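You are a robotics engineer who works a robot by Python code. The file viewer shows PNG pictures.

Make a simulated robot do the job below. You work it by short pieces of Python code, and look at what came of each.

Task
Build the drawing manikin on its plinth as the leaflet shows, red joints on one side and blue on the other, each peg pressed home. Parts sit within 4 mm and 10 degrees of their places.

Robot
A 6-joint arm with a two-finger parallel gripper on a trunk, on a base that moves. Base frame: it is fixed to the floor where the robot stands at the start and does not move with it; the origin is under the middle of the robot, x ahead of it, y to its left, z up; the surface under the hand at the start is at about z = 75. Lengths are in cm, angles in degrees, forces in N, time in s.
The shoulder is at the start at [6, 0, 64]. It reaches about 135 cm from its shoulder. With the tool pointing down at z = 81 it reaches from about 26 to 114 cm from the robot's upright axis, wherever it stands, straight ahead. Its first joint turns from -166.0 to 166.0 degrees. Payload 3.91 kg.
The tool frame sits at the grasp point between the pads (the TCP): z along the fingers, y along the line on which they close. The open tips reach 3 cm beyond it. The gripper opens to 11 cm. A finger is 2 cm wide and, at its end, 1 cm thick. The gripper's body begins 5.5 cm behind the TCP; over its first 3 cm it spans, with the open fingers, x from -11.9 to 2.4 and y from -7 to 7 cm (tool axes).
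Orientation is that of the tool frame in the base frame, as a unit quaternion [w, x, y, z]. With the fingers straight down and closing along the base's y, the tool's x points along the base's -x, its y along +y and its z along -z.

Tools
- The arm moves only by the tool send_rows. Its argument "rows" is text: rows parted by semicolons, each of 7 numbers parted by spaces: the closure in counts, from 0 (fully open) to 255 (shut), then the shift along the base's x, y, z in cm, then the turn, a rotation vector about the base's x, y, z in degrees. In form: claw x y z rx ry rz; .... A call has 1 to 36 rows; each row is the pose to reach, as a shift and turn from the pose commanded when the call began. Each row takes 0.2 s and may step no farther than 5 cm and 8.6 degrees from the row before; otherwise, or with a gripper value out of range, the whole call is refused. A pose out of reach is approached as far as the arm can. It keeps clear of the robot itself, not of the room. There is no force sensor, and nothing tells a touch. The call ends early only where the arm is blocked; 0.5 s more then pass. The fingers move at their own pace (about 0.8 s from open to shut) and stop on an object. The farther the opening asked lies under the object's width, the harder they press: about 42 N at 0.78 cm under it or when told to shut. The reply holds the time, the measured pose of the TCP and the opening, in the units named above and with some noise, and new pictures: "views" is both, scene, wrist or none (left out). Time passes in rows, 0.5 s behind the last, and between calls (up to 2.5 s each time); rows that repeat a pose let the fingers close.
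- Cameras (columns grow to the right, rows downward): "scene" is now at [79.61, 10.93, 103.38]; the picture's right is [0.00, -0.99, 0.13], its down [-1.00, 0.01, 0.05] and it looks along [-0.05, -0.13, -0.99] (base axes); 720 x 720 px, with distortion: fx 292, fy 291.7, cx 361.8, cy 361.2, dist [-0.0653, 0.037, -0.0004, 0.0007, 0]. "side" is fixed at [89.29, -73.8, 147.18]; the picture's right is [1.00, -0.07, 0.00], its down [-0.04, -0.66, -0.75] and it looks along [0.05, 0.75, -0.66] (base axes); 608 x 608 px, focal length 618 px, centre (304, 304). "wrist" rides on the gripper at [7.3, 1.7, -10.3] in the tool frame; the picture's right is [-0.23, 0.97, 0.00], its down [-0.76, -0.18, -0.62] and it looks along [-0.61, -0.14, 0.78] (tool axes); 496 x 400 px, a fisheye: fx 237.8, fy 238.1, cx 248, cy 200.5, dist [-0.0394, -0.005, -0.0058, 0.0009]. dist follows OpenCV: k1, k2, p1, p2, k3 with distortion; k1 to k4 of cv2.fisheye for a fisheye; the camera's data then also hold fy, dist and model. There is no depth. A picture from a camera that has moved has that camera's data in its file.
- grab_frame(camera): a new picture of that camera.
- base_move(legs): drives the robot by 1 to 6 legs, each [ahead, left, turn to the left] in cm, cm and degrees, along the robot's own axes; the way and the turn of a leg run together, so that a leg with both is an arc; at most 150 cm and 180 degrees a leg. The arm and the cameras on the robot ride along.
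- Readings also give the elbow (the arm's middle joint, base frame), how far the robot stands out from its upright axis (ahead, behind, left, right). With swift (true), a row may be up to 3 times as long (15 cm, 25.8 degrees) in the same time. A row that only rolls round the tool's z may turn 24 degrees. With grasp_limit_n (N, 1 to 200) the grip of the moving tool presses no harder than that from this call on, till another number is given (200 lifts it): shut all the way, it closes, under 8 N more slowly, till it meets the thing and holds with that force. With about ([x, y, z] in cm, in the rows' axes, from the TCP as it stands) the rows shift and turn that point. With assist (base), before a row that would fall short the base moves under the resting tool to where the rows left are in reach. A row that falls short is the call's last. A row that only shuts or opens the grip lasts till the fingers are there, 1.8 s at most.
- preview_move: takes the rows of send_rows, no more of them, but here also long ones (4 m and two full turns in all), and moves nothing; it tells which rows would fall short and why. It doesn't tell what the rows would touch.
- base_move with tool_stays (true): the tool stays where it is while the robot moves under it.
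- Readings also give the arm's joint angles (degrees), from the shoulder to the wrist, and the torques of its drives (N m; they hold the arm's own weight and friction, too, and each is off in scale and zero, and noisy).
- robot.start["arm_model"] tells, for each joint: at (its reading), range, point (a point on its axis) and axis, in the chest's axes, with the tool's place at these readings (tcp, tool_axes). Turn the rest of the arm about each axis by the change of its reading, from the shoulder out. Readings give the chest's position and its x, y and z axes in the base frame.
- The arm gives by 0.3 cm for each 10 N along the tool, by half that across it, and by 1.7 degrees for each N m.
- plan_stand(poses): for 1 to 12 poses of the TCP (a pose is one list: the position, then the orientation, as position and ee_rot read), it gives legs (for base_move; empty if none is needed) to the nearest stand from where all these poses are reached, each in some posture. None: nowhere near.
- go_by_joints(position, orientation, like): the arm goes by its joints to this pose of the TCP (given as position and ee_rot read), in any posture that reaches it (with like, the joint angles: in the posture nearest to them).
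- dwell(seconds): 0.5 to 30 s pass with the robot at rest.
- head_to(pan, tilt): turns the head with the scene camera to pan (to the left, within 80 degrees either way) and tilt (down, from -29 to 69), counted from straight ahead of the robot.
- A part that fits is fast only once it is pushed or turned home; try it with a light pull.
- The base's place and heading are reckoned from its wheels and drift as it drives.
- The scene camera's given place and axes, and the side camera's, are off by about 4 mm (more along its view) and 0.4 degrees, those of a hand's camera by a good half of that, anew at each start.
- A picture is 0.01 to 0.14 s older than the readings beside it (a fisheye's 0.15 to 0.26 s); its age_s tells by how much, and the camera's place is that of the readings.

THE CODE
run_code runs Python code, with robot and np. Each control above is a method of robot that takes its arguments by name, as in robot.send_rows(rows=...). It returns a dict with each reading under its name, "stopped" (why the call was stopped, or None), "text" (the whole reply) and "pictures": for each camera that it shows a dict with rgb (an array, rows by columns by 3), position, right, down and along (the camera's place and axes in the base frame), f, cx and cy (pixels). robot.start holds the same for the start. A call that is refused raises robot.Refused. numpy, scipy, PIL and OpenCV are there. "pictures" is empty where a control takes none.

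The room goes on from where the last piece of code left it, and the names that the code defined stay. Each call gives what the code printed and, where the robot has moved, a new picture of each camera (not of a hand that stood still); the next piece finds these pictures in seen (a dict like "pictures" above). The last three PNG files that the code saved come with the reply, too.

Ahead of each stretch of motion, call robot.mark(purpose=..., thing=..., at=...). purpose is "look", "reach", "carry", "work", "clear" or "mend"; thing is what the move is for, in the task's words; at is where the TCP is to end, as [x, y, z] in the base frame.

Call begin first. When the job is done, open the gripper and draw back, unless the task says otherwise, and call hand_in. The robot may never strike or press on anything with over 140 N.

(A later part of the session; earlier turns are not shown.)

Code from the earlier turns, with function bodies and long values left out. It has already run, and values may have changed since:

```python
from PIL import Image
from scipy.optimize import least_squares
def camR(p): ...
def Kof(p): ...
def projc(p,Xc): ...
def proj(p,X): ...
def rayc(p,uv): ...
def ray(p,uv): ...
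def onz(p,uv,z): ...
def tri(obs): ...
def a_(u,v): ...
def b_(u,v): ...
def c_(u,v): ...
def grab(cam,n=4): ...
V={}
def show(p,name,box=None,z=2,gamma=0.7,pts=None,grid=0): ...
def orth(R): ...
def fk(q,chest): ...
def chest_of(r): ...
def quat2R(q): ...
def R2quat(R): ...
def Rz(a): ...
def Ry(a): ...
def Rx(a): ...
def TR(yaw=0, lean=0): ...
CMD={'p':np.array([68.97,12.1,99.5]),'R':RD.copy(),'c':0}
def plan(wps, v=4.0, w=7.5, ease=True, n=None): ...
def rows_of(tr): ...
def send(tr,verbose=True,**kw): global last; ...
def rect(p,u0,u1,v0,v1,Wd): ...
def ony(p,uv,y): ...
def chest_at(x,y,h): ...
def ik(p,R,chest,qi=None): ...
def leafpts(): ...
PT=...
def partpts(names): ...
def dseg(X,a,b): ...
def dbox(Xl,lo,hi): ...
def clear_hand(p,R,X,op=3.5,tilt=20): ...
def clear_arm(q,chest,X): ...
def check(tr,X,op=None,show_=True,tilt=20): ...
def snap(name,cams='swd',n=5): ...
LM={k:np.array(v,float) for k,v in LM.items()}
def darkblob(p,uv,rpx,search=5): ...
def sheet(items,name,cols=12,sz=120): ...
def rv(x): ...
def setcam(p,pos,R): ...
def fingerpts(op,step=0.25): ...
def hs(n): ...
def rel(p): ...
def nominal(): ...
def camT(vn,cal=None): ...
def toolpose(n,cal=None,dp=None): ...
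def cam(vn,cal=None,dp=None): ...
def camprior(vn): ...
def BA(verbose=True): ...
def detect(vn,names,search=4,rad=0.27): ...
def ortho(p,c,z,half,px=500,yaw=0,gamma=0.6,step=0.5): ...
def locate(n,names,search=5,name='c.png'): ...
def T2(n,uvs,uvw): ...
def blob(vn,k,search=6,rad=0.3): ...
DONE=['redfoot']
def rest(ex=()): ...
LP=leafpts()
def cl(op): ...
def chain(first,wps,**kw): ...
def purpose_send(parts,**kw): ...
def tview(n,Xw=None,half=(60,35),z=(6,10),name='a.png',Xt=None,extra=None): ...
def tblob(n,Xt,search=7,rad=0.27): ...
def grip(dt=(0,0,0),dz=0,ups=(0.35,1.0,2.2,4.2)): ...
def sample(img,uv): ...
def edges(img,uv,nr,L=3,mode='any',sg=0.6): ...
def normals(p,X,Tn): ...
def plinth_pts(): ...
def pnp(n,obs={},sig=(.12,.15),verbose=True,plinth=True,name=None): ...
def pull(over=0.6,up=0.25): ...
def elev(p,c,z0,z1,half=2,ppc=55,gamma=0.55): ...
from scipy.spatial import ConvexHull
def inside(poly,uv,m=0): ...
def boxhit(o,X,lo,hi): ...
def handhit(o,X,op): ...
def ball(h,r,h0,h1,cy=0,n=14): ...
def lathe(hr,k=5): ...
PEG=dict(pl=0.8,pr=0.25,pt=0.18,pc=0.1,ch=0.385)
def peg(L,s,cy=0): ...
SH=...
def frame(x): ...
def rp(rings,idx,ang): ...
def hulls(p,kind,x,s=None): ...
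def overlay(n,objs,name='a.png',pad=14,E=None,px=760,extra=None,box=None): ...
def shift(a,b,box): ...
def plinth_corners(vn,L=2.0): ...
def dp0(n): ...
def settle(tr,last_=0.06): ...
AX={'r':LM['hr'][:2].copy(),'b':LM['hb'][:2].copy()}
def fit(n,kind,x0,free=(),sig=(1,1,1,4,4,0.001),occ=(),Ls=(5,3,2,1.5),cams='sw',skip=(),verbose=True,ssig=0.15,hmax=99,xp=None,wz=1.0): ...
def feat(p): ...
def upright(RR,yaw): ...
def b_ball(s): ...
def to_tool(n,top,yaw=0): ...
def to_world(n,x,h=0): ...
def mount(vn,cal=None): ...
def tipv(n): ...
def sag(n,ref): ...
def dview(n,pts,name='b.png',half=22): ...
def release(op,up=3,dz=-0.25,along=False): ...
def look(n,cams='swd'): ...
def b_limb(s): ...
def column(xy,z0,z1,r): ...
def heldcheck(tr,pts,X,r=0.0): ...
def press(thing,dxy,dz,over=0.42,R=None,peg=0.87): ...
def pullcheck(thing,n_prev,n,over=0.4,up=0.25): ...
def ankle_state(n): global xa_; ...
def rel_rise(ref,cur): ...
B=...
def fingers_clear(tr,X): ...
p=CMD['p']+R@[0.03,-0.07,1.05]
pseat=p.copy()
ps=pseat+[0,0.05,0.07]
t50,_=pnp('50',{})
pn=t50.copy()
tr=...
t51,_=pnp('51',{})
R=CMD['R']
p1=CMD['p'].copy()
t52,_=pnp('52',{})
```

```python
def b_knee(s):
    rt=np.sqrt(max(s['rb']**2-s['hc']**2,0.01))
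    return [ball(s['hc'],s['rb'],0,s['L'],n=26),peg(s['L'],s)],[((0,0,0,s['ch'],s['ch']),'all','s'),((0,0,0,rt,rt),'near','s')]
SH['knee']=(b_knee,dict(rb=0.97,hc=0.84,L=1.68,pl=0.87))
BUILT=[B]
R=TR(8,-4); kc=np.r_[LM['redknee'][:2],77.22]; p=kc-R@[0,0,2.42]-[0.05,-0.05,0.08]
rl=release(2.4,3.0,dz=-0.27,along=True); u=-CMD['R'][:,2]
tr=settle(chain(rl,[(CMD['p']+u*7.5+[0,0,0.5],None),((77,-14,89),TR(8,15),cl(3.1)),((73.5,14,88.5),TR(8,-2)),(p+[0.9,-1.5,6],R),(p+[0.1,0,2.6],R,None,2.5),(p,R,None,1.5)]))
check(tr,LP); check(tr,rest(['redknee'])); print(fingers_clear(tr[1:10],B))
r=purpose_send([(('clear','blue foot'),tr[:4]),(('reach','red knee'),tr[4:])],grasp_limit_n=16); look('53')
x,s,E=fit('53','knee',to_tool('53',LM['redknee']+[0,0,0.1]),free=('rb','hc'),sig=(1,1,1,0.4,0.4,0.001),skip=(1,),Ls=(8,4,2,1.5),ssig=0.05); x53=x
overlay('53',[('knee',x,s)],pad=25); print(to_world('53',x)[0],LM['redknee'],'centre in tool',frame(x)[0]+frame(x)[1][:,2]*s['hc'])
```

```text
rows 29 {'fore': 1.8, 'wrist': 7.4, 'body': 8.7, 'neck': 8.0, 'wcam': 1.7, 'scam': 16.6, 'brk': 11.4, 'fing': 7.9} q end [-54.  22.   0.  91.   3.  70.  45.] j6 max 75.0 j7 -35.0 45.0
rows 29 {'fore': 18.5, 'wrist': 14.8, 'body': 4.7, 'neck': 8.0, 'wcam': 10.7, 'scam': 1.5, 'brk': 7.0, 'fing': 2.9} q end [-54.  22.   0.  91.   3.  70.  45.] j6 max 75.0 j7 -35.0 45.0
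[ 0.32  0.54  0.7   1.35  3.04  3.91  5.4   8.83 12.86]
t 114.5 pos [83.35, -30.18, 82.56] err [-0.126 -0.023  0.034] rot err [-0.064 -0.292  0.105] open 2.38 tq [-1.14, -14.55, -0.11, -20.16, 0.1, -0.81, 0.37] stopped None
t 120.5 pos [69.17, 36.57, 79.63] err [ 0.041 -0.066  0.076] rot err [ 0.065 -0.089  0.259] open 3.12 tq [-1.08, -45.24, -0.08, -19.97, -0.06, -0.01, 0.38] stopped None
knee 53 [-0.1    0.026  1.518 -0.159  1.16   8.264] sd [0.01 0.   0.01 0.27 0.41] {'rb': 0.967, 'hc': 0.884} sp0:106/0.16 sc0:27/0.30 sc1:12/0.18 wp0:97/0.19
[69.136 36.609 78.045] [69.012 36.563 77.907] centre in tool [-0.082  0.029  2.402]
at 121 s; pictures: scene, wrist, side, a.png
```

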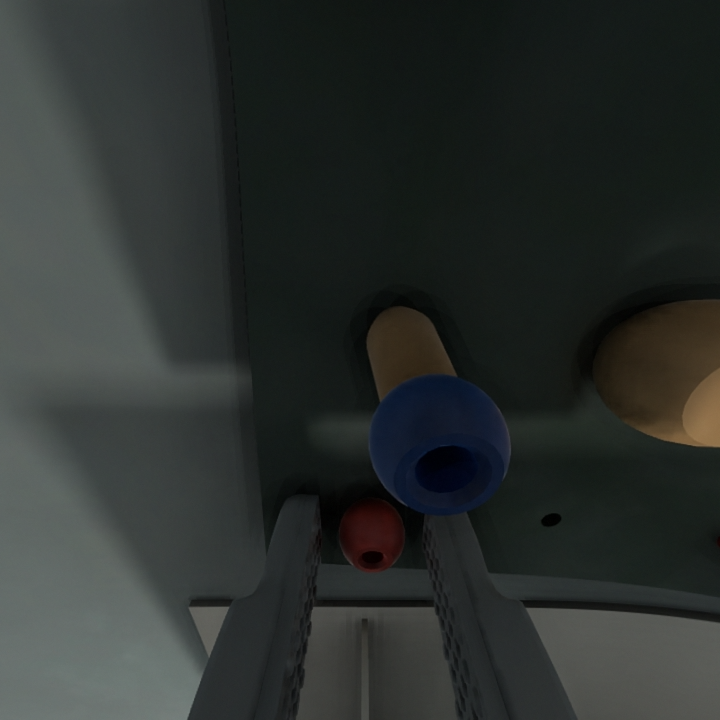

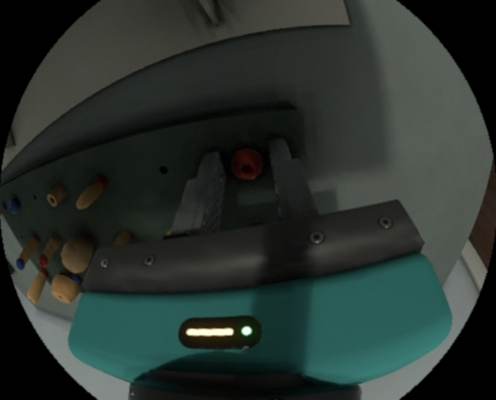

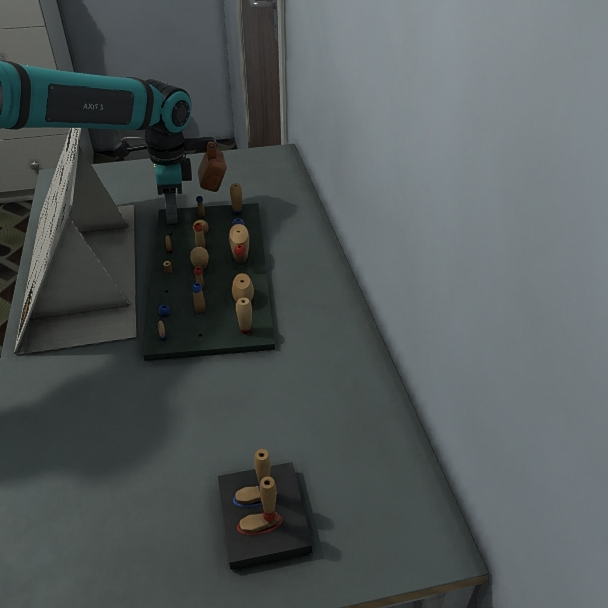

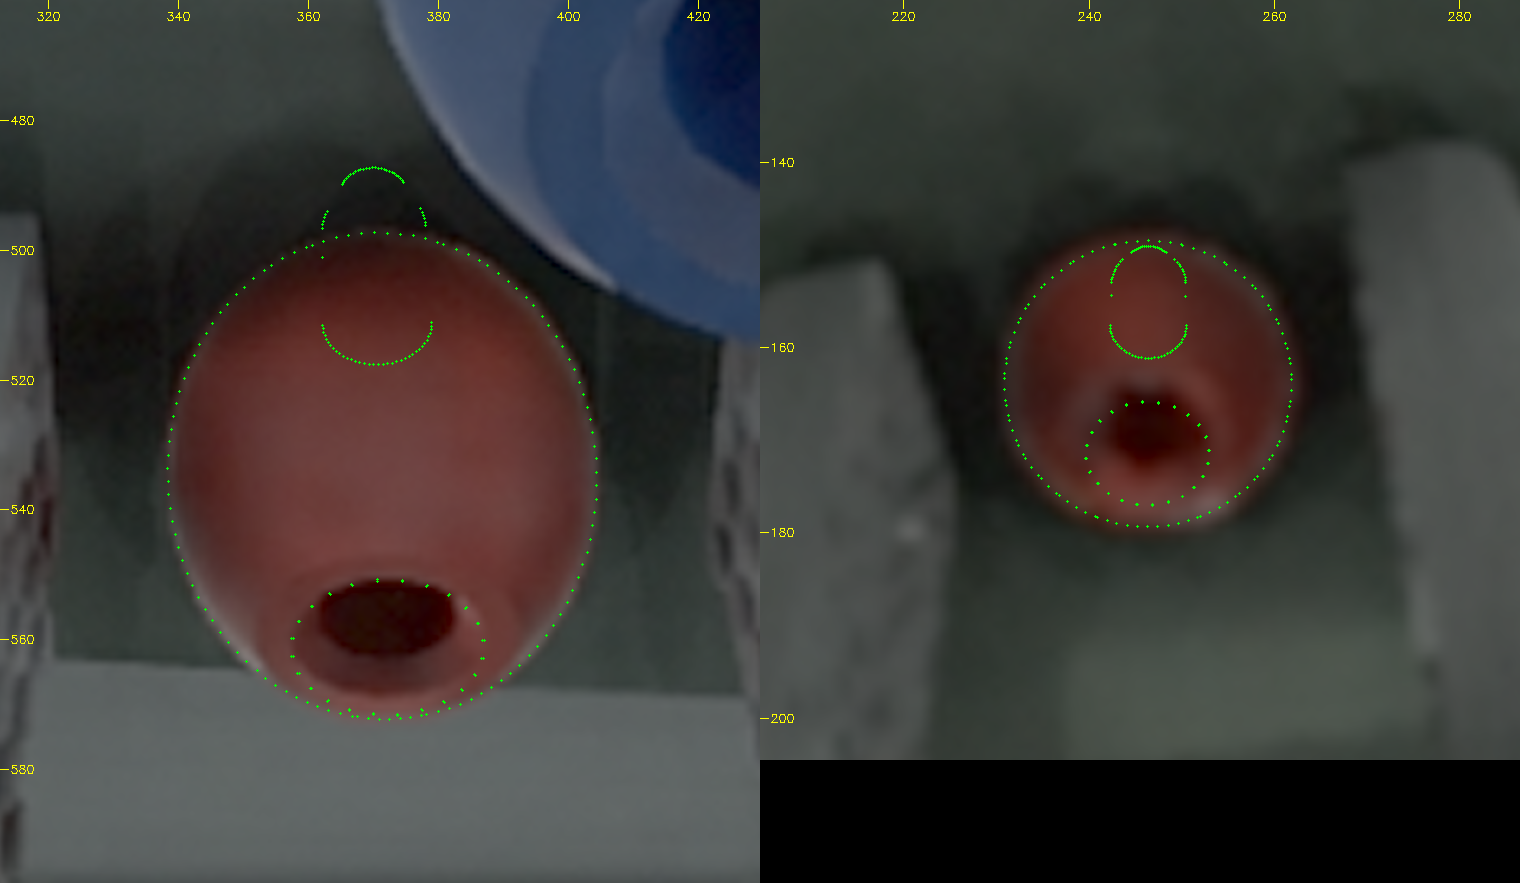

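```python
import inspect
HOLE=lambda s,cy=0,h=0:[((0,cy,h+0.11,0.29,0.29),'far','s'),((0,cy,h,s['ch'],s['ch']),'steep','s'),((0,cy,h+0.11,0.29,0.29),'flat','s')]
def cvis(vis,ang,cl_,ring):
    dv=cl_[:2]-np.array(ring[:2]); d=np.c_[np.cos(ang),np.sin(ang)]@(dv/np.linalg.norm(dv)); a=np.degrees(np.arctan2(np.linalg.norm(dv),ring[2]-cl_[2]))
    if vis=='all': return np.full(len(ang),a<80)
    if vis=='near': return (d>0.35)&(a<80 or ring[2]>0.5)
    if vis=='far': return (d<-0.1)&(a<66)
    if vis=='steep': return (d>0.6)&(50<a<80)
    if vis=='flat': return (d>0.1)&(a<42)
def fit(n,kind,x0,free=(),sig=(1,1,1,4,4,0.001),occ=(),Ls=(5,3,2,1.5),cams='sw',skip=(),verbose=True,ssig=0.15,hmax=99,xp=None,wz=1.0,nocirc=()):
    b,s0=SH[kind]; s={**PEG,**s0}; x=np.array(x0,float); xp=x.copy() if xp is None else np.array(xp,float); sp=np.array([s[k] for k in free]); op=V['s'+n]['open']
    for it,L in enumerate(Ls):
        E=[]; pcs,cir=b(s); t,R=frame(x)
        for c in cams:
            p=camT(c+n); F=feat(V[c+n]); H=hulls(p,kind,x,s); OC=[h[0] for k,xx in occ for h in hulls(p,k,xx)]; cand=[]; cl_=(p['position']-t)@R
            for j,(uv,idx,ang) in enumerate(H):
                if j in skip: continue
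                A=rp(pcs[j],idx,ang); rows=[]
                for i in range(len(uv)):
                    i2=(i+1)%len(uv); dd=np.linalg.norm(uv[i2]-uv[i]); k=max(1,int(dd/3)); rows+=[(i,i2,a) for a in np.arange(k)/k]
                i1,i2,al=[np.array(z) for z in zip(*rows)]; Xl=A[i1]*(1-al[:,None])+A[i2]*al[:,None]; u=proj(p,Xl@R.T+t)
                tg=np.roll(u,-1,0)-np.roll(u,1,0); w=np.linalg.norm(tg,axis=1)/2; tg/=2*w[:,None]+1e-9; ok=np.ones(len(u),bool)
                for jj,hh in enumerate(H):
                    if jj!=j: ok&=~inside(hh[0],u,-1.2)
                cand.append((('p',j),Xl,np.c_[idx[i1],idx[i2]],np.c_[ang[i1],ang[i2],al],u,np.c_[tg[:,1],-tg[:,0]],np.clip(w,0.2,3),ok))
            for j,(ring,vis,cs) in enumerate(cir):
                if c not in cs or j in nocirc or (it==0 and L>4 and ring[3]<0.45): continue
                ang=np.arange(36)*np.pi/18; idx=np.zeros(36,int); Xl=rp([ring],idx,ang); Tn=(rp([ring],idx,ang+0.01)-Xl)*100; uv,nr=normals(p,Xl@R.T+t,Tn@R.T); ok=cvis(vis,ang,cl_,ring)
                if ring[2]>0.7 and vis=='near':
                    top=[r_ for pc in pcs for r_ in pc if r_[2]<ring[2]-1]
                    if top: ii,aa=[a.ravel() for a in np.meshgrid(np.arange(len(top)),np.arange(36)*np.pi/18)]; u2=proj(p,rp(top,ii,aa)@R.T+t); ok&=~inside(u2[ConvexHull(u2).vertices],uv,-1)
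                cand.append((('c',j),Xl,np.c_[idx,idx],np.c_[ang,ang,0*ang],uv,nr,np.clip(np.linalg.norm(np.roll(uv,-1,0)-uv,axis=1),0.2,3),ok))
            for key,Xl,idx,ang,uv,nr,w,ok in cand:
                ok=ok&~handhit(p['position'],Xl@R.T+t,op)&(uv.min(1)>6)&(uv[:,0]<F.shape[1]-6)&(uv[:,1]<F.shape[0]-6)&(Xl[:,2]<hmax)
                for h in OC: ok&=~inside(h,uv,-2)
                if not ok.any(): continue
                off,m=edges(F,uv[ok],nr[ok],max(L*(1 if c=='s' else 0.65),1.2),sg=0.7 if c=='s' else 0.9); g=m>1.5
                if g.any(): E.append((c,p,key,idx[ok][g],ang[ok][g],(uv[ok]+off[:,None]*nr[ok])[g],nr[ok][g],np.sqrt(w[ok][g]/3*np.clip(m[g]/8,0.1,1))*(wz if c=='w' else 1)))
        def f(z,det=False):
            ss={**s,**dict(zip(free,z[6:]))}; pcs,cir=b(ss); t,R=frame(z); o=[]
            for c,p,(ty,j),idx,ang,m,nr,w in E:
                rg=pcs[j] if ty=='p' else [cir[j][0]]; Xl=rp(rg,idx[:,0],ang[:,0])*(1-ang[:,2:])+rp(rg,idx[:,1],ang[:,1])*ang[:,2:]
                e=((proj(p,Xl@R.T+t)-m)*nr).sum(1); o.append(e if det else e*w/0.4)
            return o if det else np.concatenate(o+[(z[:6]-xp)/sig,(z[6:]-sp)/ssig])
        so=least_squares(f,np.r_[x,[s[k] for k in free]],loss='cauchy',f_scale=max(1,L/2)); x=so.x[:6]; s.update(zip(free,so.x[6:]))
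    sd=np.sqrt(np.diag(np.linalg.pinv(so.jac.T@so.jac)))
    if verbose: print(kind,n,x,'sd',sd[:5].round(2),{k:round(float(s[k]),3) for k in free},' '.join('%s%s%d:%d/%.2f'%(c,ty,j,len(e),np.median(np.abs(e))) for (c,_,(ty,j),*_),e in zip(E,f(so.x,True))))
    return x,{k:s[k] for k in free},E
SH['knee']=(lambda s:([ball(s['hc'],s['rb'],0,s['L'],n=26),peg(s['L'],s)],HOLE(s)),dict(rb=0.967,hc=0.83,L=1.66,pl=0.87))
SH['ankle']=(lambda s:([ball(s['hc'],s['rb'],0,s['hc']+s['rb']*s['fr'],n=22)],HOLE(s)),dict(rb=0.765,hc=0.59,fr=0.7))
x0=to_tool('53',LM['redknee']+[0.1,0,0.1]); x0[5]=0
x53,s,E=fit('53','knee',x0,free=('rb','hc'),sig=(1,1,1,0.2,0.2,0.001),skip=(1,),ssig=0.05); SH['knee'][1].update(s,L=2*s['hc'])
tt,RR=frame(x53); c_t=tt+RR[:,2]*s['hc']; print(c_t); K_=SH['knee'][1]
DONE.append('redknee')
g,up=grip((c_t[0],c_t[1],0),ups=(0.3,0.9,2.0,4.0))
R=TR(8,-4); tip=np.array([0,0,c_t[2]])+RR[:,2]*(s['hc']+0.87); ZS=85.5; p=np.r_[AX['r'],ZS+1.0]-R@tip-[0.05,0.0,0.05]
tr=settle(chain(up,[((73,30,88.5),None),((78,2,92),None),(p+[-1.2,4.0,2.0],R),(p,R,None,1.8)]))
check(tr,LP); check(tr,rest()); print('held',heldcheck(tr,np.array([tip,[0,0,2.4]]),np.vstack([rest(),B]),0.3))
r=purpose_send([(('reach','red knee'),g),(('carry','red knee'),tr)]); look('54')
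def aim(n,kind,x0,tkind,top,Lh,hs=(.3,.3,.3,5,5,.001),thmax=99,extra_occ=(),tyaw=0,**kw):
    xh,_,E=fit(n,kind,x0,sig=hs,**kw); xt0=to_tool(n,top,tyaw)
    xa,_,E=fit(n,tkind,xt0,sig=(.5,.5,.3,.3,.3,.001 if tyaw==0 else 2),occ=[(kind,xh)]+list(extra_occ),Ls=(7,4,2,1.5),skip=(1,) if tkind!='ankle' else (),hmax=thmax)
    tipw,Rw=to_world(n,xh,Lh); hw,_=to_world(n,xa); print('tip',tipw,'hole',hw,'diff',tipw-hw,'axis',Rw[:,2])
    overlay(n,[(kind,xh),(tkind,xa)],pad=12,box=[xa[:3]+[0,0,1.6],xa[:3]+[0,1.3,0],xa[:3]-[0,1.3,0],xa[:3]-[0,0,min(4.5,Lh+1.8)]])
    return xh,xa,tipw-hw
xh,xa,df=aim('54','knee',x53-[c_t[0],c_t[1],0,0,0,0],'shin',np.r_[AX['r'],ZS],K_['L']+0.87,thmax=5.6)
```

```text
knee 53 [-0.028  0.027  1.6   -0.121 -3.885 -0.   ] sd [0.01 0.   0.01 0.2  0.25] {'rb': 0.967, 'hc': 0.806} sp0:106/0.15 sc0:17/0.15 sc1:10/0.22 wp0:98/0.18
[-0.083  0.028  2.404]
rows 27 {'fore': 2.0, 'wrist': 7.5, 'body': 9.3, 'neck': 9.7, 'wcam': 3.5, 'scam': 16.7, 'brk': 13.2, 'fing': 8.0} q end [  5.   6.   0. 101.  -1.  77. -13.] j6 max 79.0 j7 -13.0 46.0
rows 27 {'fore': 18.7, 'wrist': 15.0, 'body': 5.0, 'neck': 8.3, 'wcam': 10.9, 'scam': 1.5, 'brk': 7.2, 'fing': 3.6} q end [  5.   6.   0. 101.  -1.  77. -13.] j6 max 79.0 j7 -13.0 46.0
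held 0.9
t 122.3 pos [69.23, 36.72, 79.65] err [0.023 0.044 0.102] rot err [0.171 0.033 0.255] open 1.85 tq [-0.73, -43.17, 0.12, -19.02, -0.05, 0.15, 0.37] stopped None
t 128.6 pos [87.42, -33.4, 90.64] err [-0.08  -0.022  0.116] rot err [0.286 0.041 0.251] open 1.85 tq [-1.13, -29.5, 0.06, -20.33, -0.09, -0.1, 0.37] stopped None
knee 54 [ 0.106  0.001  1.727  0.147 -5.053  0.   ] sd [0.01 0.01 0.01 0.28 0.53] {} sp0:98/0.19 sp1:33/0.50 sc0:17/0.17 sc1:11/0.45 wp0:79/0.87
shin 54 [-0.227  0.01   5.077  0.075 -4.117  8.237] sd [0.02 0.   0.02 0.12 0.17] {} sp0:73/0.14 sc0:33/0.12 sc1:11/0.17 sc2:13/0.15 wp0:25/0.72 wc2:14/0.62
tip [ 87.259 -33.48   86.42 ] hole [ 87.308 -33.454  85.537] diff [-0.049 -0.027  0.883] axis [ 0.017  0.004 -1.   ]
at 129 s; pictures: scene, wrist, side, a.png
```

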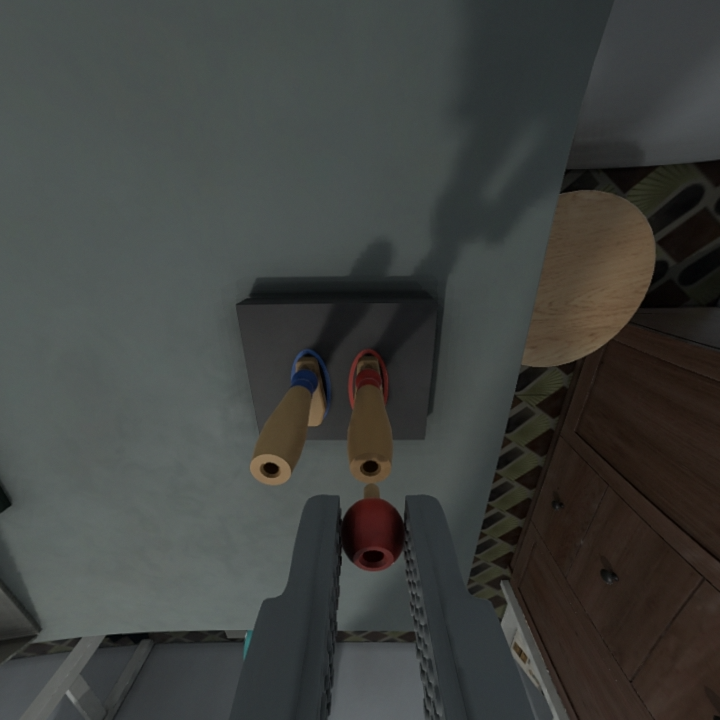

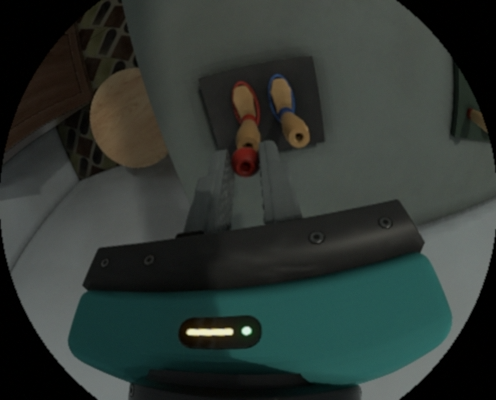

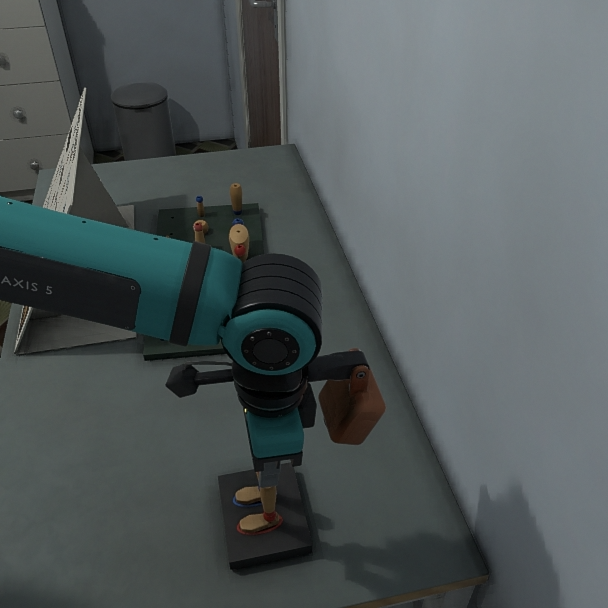

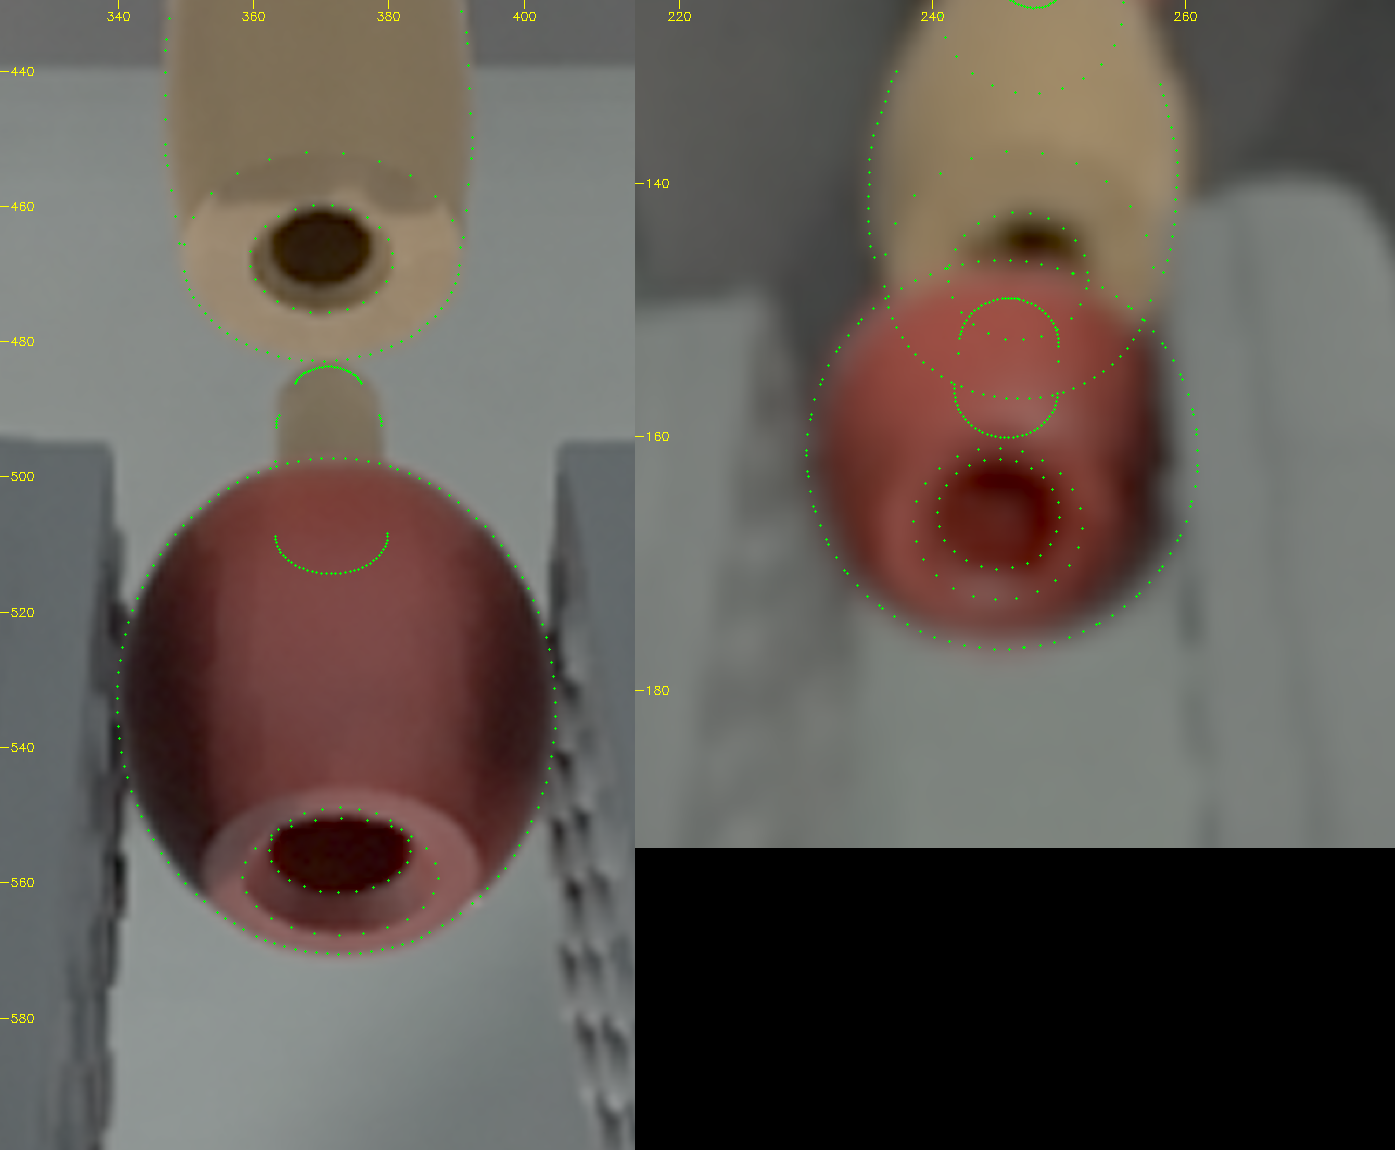

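```python
import inspect
r=press('red knee ball',(0.04,0.02),1.76,over=0.5); look('55')
print(toolpose('54')[0],toolpose('55')[0])
xh5,xa5,df5=aim('55','knee',xh,'shin',np.r_[AX['r'],ZS],1.64+0.87)
```

```text
t 130.3 pos [87.51, -33.35, 88.71] err [-0.03   0.008  0.446] rot err [ 0.294 -0.073  0.251] open 1.87 tq [-1.35, -22.26, -0.02, -14.96, 0.37, -0.09, 0.37] stopped None
[ 87.442 -33.465  90.617] [ 87.48  -33.355  88.729]
knee 55 [ 0.09   0.     1.642  0.046 -4.075  0.   ] sd [0.01 0.01 0.01 0.41 0.35] {} sp0:98/0.24 sp1:3/0.15 sc0:17/0.23 sc1:10/0.12 wp0:79/0.76
shin 55 [-0.018 -0.01   3.264  0.353 -4.332  8.244] sd [0.02 0.   0.02 0.1  0.19] {} sp0:59/0.20 sc1:8/0.06 sc2:13/0.24 wp0:48/0.63 wc2:14/0.26
tip [ 87.285 -33.374  84.587] hole [ 87.278 -33.387  85.472] diff [ 0.008  0.012 -0.885] axis [ 0.002  0.002 -1.   ]
at 130 s; pictures: scene, wrist, side, a.png
```

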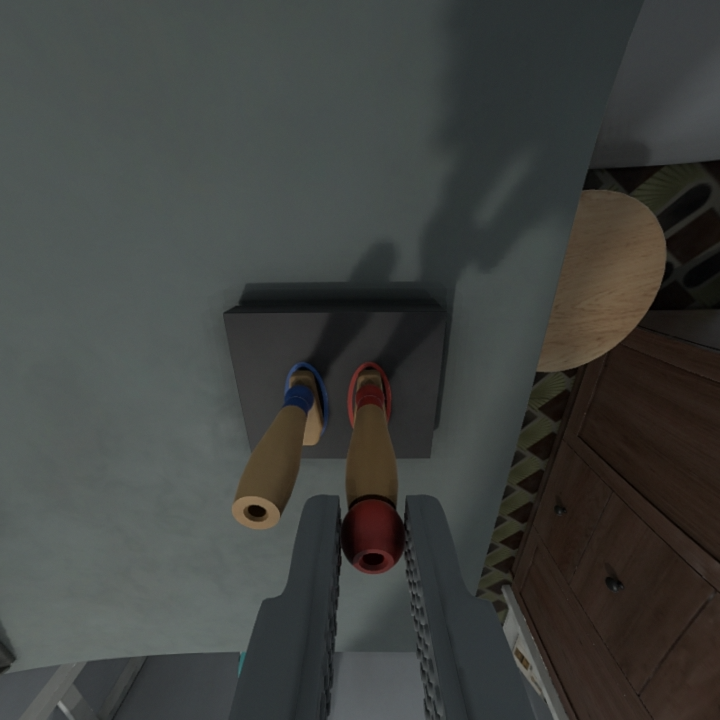

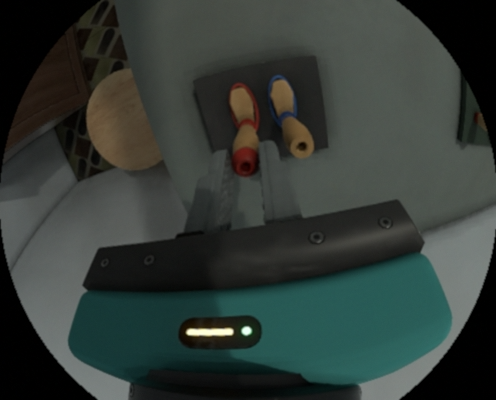

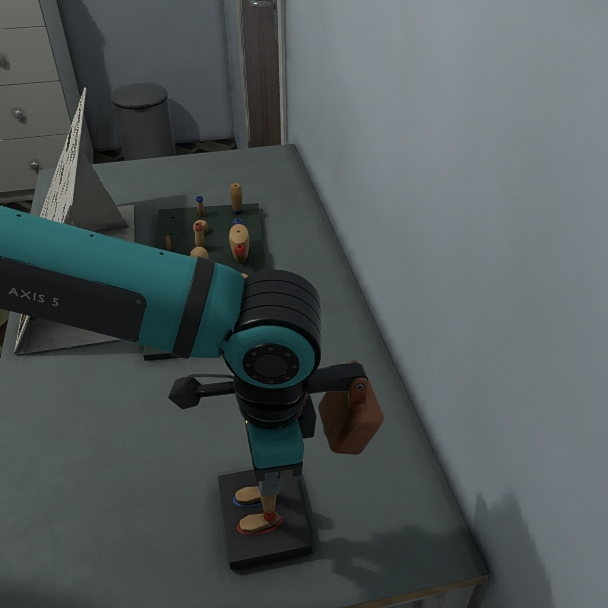

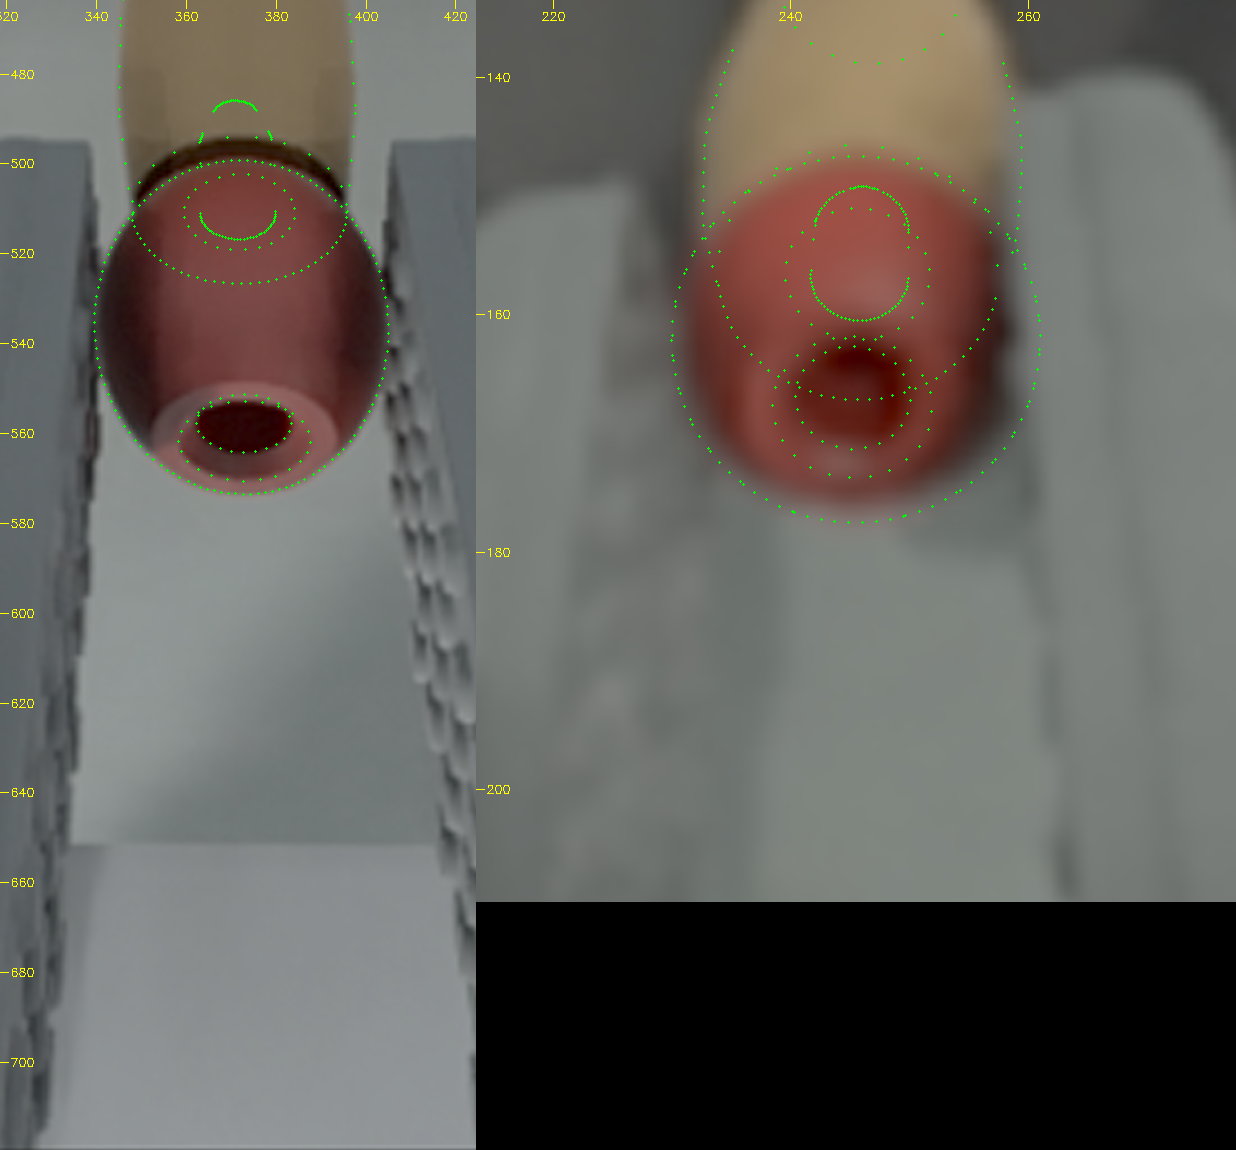

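```python
print(xh,xh5)
r=pullcheck('red knee ball','55','56',over=0.45,up=0.27)
xh6,xa6,df6=aim('56','knee',xh5,'shin',np.r_[AX['r'],ZS],1.64+0.87)
```

```text
[ 0.106  0.001  1.727  0.147 -5.053  0.   ] [ 0.09   0.     1.642  0.046 -4.075  0.   ]
t 131.1 pos [87.53, -33.39, 88.7] err [-0.01  -0.032 -0.284] rot err [0.171 0.033 0.255] open 1.85 tq [-1.26, -34.37, -0.16, -24.24, -0.14, 0.02, 0.4] stopped None
rise by readings -0.01 by cameras 0.07 torque change [  0.1 -12.1  -0.1  -9.3  -0.5   0.1   0. ]
knee 56 [-0.068  0.006  1.634  0.239  7.963  0.   ] sd [0.02 0.01 0.01 0.74 0.55] {} sp0:99/0.27 sp1:23/0.58 sc0:6/0.55 wp0:75/0.91 wp1:17/1.07
shin 56 [-0.016 -0.007  3.243  0.292 -4.353  8.25 ] sd [0.02 0.   0.02 0.1  0.19] {} sp0:65/0.27 sc1:10/0.07 sc2:13/0.27 wp0:48/0.78 wc2:14/0.20
tip [ 86.945 -33.514  84.709] hole [ 87.299 -33.469  85.562] diff [-0.354 -0.045 -0.853] axis [-0.206 -0.029 -0.978]
at 131 s; pictures: scene, wrist, side, a.png
```

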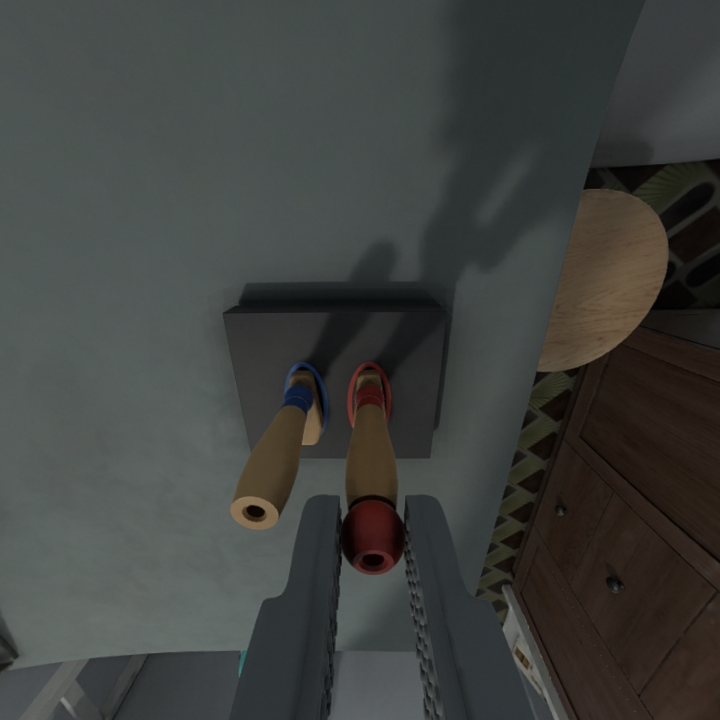

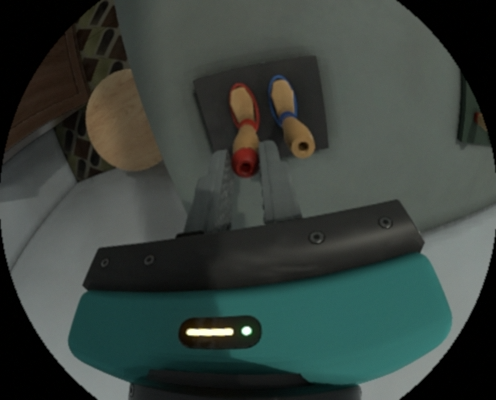

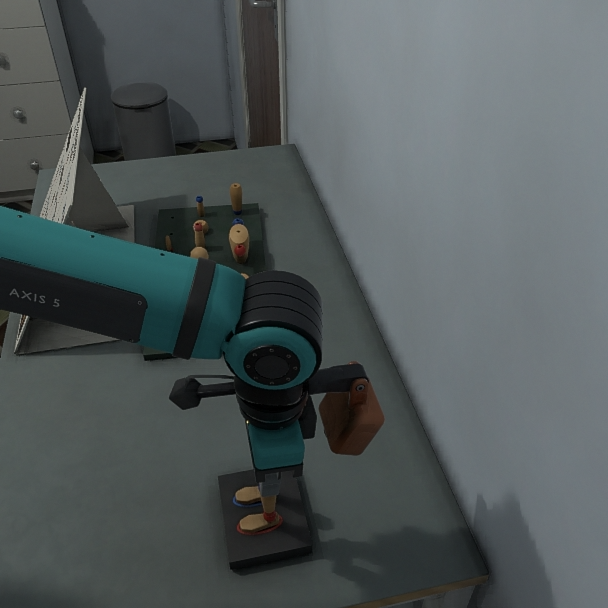

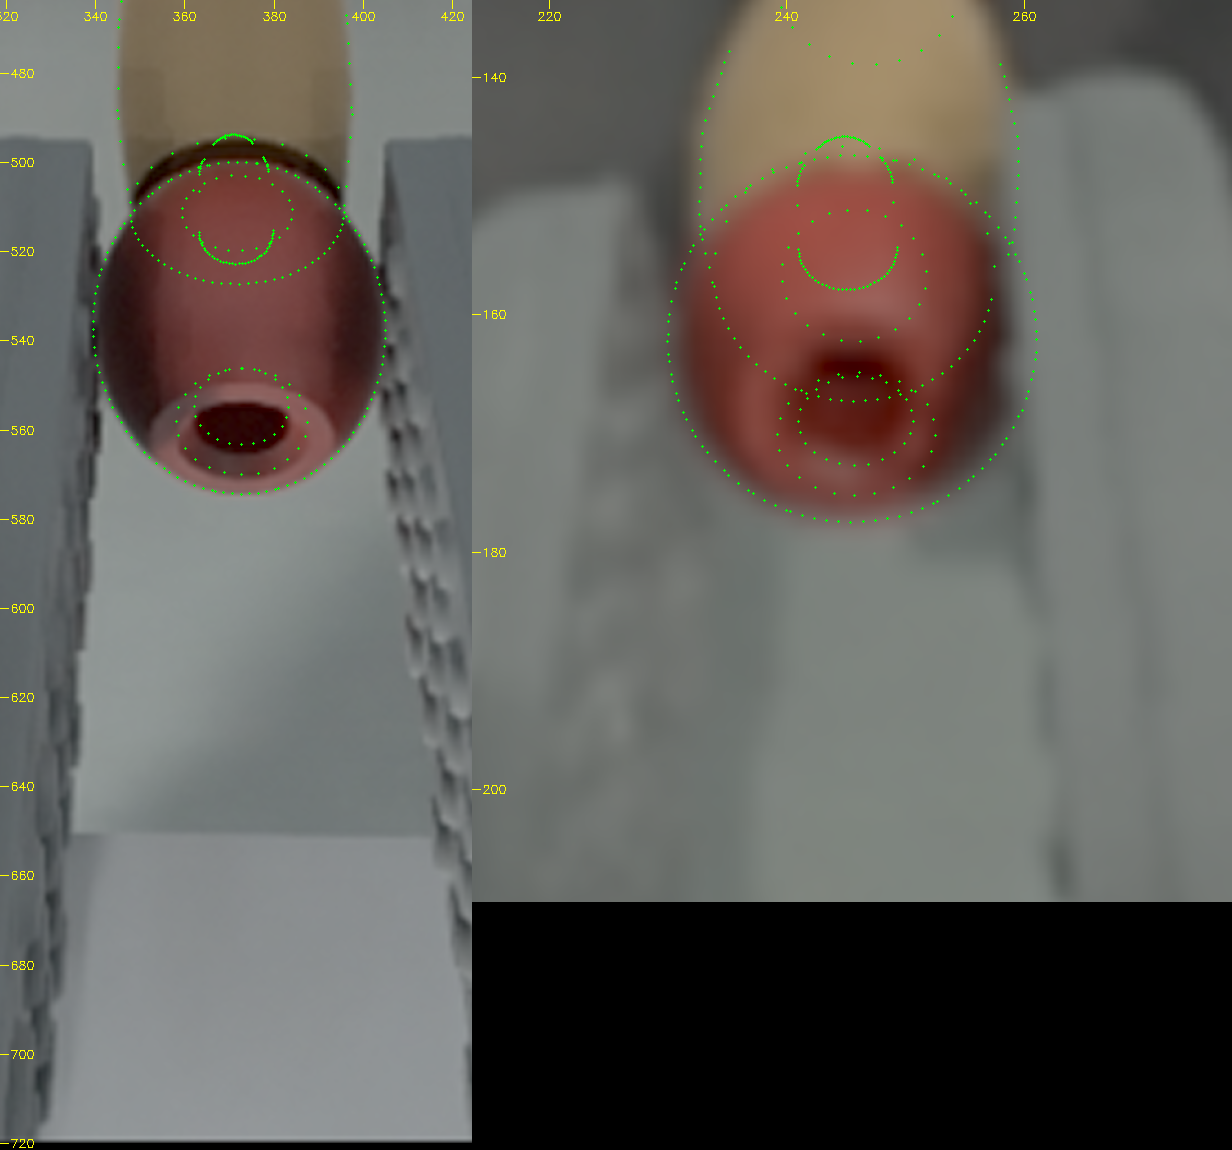

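```python
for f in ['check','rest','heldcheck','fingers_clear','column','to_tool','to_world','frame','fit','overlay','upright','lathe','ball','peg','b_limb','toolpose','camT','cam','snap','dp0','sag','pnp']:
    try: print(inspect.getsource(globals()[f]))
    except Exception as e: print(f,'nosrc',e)
print(HOLE,DONE,SH.keys()); print({k:v for k,v in PT.items()} if isinstance(PT,dict) and all(np.size(v)<8 for v in PT.values()) else {k:np.shape(v) for k,v in PT.items()})
```

```text
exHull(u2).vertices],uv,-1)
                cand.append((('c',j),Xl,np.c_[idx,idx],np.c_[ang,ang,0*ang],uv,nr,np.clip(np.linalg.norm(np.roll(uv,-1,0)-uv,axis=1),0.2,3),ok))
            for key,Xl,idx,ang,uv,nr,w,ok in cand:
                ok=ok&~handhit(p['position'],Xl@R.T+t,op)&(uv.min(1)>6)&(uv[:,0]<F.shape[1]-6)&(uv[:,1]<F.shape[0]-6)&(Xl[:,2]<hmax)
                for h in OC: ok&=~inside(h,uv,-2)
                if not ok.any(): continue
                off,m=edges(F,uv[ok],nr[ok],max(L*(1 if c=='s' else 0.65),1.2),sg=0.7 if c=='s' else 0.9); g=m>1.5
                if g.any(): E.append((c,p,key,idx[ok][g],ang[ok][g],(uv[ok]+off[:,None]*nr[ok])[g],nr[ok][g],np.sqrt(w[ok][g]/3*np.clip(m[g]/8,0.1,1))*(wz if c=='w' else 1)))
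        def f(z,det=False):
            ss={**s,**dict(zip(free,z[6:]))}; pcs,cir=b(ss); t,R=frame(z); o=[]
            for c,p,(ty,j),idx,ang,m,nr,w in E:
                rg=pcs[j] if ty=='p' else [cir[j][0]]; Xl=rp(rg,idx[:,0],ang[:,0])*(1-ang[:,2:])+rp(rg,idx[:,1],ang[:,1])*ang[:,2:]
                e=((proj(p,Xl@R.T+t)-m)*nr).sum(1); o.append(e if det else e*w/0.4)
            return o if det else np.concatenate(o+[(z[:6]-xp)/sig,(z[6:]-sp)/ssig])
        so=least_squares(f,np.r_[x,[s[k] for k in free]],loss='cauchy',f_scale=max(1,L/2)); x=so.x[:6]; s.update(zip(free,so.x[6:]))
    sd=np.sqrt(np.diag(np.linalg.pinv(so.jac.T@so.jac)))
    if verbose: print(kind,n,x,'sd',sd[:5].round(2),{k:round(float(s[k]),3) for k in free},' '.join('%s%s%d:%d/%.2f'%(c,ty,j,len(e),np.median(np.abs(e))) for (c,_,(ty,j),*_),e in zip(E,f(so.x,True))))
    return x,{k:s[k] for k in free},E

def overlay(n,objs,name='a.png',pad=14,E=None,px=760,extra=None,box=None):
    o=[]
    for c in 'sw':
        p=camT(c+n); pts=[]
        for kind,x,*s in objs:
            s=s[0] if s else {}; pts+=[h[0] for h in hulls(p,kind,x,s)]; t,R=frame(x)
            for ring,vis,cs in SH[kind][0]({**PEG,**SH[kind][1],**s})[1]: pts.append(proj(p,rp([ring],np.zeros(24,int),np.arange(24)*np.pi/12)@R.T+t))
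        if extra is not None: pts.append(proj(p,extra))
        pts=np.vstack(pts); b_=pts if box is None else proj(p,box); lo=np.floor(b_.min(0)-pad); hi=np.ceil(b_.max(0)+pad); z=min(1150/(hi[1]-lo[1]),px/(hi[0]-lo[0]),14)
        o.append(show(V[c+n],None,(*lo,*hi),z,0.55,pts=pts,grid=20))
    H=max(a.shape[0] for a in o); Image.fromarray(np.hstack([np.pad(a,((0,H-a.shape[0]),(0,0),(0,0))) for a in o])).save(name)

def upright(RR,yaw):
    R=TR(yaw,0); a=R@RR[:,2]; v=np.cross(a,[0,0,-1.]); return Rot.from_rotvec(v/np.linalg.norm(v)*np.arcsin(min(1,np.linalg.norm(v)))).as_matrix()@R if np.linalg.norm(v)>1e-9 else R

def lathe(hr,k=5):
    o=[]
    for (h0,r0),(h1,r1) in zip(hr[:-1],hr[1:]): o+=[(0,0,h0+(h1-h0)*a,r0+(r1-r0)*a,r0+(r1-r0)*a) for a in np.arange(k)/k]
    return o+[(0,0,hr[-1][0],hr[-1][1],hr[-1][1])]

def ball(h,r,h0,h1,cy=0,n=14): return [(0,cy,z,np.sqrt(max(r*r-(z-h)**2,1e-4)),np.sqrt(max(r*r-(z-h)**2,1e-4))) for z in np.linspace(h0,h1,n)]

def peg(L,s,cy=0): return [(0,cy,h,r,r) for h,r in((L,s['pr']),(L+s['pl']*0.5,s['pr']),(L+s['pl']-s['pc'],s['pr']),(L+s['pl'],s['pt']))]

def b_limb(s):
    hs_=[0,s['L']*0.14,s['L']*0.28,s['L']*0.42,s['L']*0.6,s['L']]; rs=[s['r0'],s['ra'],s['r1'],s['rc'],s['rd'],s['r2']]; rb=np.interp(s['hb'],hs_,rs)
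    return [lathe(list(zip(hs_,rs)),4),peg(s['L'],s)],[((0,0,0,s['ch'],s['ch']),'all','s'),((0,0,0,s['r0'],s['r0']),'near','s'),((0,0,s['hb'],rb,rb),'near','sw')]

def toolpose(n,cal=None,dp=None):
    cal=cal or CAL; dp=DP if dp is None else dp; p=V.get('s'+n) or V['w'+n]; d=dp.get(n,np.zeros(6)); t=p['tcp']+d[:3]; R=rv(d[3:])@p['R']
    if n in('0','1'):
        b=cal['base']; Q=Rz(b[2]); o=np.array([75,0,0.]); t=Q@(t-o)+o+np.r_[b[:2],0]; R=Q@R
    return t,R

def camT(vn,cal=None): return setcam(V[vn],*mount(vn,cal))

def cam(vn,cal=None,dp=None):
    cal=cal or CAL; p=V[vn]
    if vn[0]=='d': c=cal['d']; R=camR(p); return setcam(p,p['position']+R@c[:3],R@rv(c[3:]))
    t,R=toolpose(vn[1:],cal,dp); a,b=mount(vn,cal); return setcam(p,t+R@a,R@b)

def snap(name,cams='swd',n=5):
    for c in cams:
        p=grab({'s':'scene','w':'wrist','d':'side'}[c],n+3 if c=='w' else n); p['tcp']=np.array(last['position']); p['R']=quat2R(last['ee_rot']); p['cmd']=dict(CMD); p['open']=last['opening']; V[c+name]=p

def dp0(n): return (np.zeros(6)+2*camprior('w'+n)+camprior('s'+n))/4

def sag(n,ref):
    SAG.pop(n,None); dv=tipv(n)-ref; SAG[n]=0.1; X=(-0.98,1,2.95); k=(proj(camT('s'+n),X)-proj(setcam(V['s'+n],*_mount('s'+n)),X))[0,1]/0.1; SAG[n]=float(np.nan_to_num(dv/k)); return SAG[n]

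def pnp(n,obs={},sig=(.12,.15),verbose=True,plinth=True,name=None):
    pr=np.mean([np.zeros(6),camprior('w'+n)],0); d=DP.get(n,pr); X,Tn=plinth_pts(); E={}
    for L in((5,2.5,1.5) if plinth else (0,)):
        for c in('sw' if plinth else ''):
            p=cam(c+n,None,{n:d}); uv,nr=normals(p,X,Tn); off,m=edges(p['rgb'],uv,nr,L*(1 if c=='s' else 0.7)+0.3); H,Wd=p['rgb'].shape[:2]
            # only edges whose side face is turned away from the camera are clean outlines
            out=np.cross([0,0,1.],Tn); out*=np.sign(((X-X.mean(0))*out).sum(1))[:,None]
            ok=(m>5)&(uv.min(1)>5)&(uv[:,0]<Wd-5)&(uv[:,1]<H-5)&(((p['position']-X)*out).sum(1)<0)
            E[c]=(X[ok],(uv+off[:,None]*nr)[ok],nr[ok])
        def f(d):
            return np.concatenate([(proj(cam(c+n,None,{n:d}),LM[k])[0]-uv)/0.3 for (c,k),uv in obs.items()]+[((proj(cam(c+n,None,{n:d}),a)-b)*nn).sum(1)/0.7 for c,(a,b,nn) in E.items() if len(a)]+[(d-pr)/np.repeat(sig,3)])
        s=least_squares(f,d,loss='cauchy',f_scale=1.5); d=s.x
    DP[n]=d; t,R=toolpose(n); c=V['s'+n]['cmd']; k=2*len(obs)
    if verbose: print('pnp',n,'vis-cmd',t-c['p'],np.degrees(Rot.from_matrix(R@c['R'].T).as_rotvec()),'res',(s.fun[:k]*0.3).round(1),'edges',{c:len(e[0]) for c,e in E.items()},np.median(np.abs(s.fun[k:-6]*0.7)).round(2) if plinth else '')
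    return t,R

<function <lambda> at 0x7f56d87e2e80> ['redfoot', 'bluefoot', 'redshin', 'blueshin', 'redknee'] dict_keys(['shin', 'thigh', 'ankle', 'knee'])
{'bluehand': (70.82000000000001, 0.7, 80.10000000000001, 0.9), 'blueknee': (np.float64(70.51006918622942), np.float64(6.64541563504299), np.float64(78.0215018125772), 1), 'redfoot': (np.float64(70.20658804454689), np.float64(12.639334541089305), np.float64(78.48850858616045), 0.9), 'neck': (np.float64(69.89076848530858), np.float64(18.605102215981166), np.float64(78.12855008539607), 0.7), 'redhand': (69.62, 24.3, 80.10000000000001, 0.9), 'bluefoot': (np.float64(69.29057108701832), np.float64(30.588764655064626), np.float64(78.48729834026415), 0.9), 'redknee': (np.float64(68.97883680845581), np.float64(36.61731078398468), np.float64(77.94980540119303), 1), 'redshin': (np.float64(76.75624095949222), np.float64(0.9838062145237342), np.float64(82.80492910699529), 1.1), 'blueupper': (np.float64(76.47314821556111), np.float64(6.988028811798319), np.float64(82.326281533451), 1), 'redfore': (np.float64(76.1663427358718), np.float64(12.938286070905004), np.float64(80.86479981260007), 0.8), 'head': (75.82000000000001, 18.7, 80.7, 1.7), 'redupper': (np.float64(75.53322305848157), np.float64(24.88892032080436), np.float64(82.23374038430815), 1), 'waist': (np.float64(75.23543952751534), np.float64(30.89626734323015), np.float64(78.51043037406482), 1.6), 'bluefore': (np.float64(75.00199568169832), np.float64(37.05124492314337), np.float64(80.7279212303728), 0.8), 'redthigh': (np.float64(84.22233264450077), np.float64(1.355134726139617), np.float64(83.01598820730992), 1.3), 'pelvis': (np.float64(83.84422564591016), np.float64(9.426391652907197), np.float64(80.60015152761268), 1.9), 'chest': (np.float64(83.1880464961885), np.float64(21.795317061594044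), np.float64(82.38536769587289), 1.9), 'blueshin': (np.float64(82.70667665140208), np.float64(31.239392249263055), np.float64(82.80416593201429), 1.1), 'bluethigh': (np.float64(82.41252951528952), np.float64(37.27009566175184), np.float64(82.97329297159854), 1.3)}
at 131 s; pictures: none, as the robot has not moved
```

```python
Rk=TR(-40,-12); kc=np.array(PT['blueknee'][:3],float)-[0,0,0.82]
pg=kc-Rk@np.array([0.05,0,2.45]); print(kc,pg)
rel=release(3.0,up=2.5,dz=-0.27)
hov=pg+[0,0,0.35]
tr=settle(chain(rel,[((85,-25,94),TR(0,-6),cl(3.4)),((76,-4,91),TR(-32,-11),cl(3.4)),(hov+[0.3,-0.3,5.5],Rk,cl(3.4),3),(hov,Rk,cl(3.4),2)]))
check(tr,LP); check(tr,rest(['blueknee'])); print(fingers_clear(tr,rest(['blueknee'])))
for p,R,c in tr: print(p.round(1),end=' ')
```

```text
[70.51   6.645 77.202] [70.938  6.287 79.588]
rows 21 {'fore': 2.5, 'wrist': 7.1, 'body': 6.3, 'neck': 8.1, 'wcam': 5.0, 'scam': 15.1, 'brk': 10.6, 'fing': 6.0} q end [-32.   4.   0. 116.  13.  65.  66.] j6 max 83.0 j7 -13.0 67.0
rows 21 {'fore': 18.1, 'wrist': 13.5, 'body': 2.5, 'neck': 6.3, 'wcam': 8.0, 'scam': 1.1, 'brk': 6.1, 'fing': 1.5} q end [-32.   4.   0. 116.  13.  65.  66.] j6 max 83.0 j7 -13.0 67.0
[30.8  30.8  30.93 31.3  29.52 26.21 22.79 19.22 15.71 12.5   9.86  8.09  7.46  5.25  3.03  2.21  2.27  1.94  1.66  1.48  1.46]
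[ 87.5 -33.4  88.7] [ 87.5 -33.4  88.7] [ 87.5 -33.4  89.5] [ 87.5 -33.4  91.2] [ 87.  -31.4  92.2] [ 85.9 -27.7  93.6] [ 84.7 -24.1  94. ] [ 83.2 -20.3  93.8] [ 81.6 -16.4  93.4] [ 79.9 -12.6  92.8] [78.3 -8.9 92.2] [76.7 -5.6 91.4] [75.4 -2.6 90.6] [73.9  0.5 89.5] [72.5  3.4 88.1] [71.5  5.4 86.5] [71.2  6.  84.9] [71.   6.2 83. ] [70.9  6.3 80.9] [70.9  6.3 80. ] [70.9  6.3 79.9]
at 131 s; pictures: none, as the robot has not moved
```

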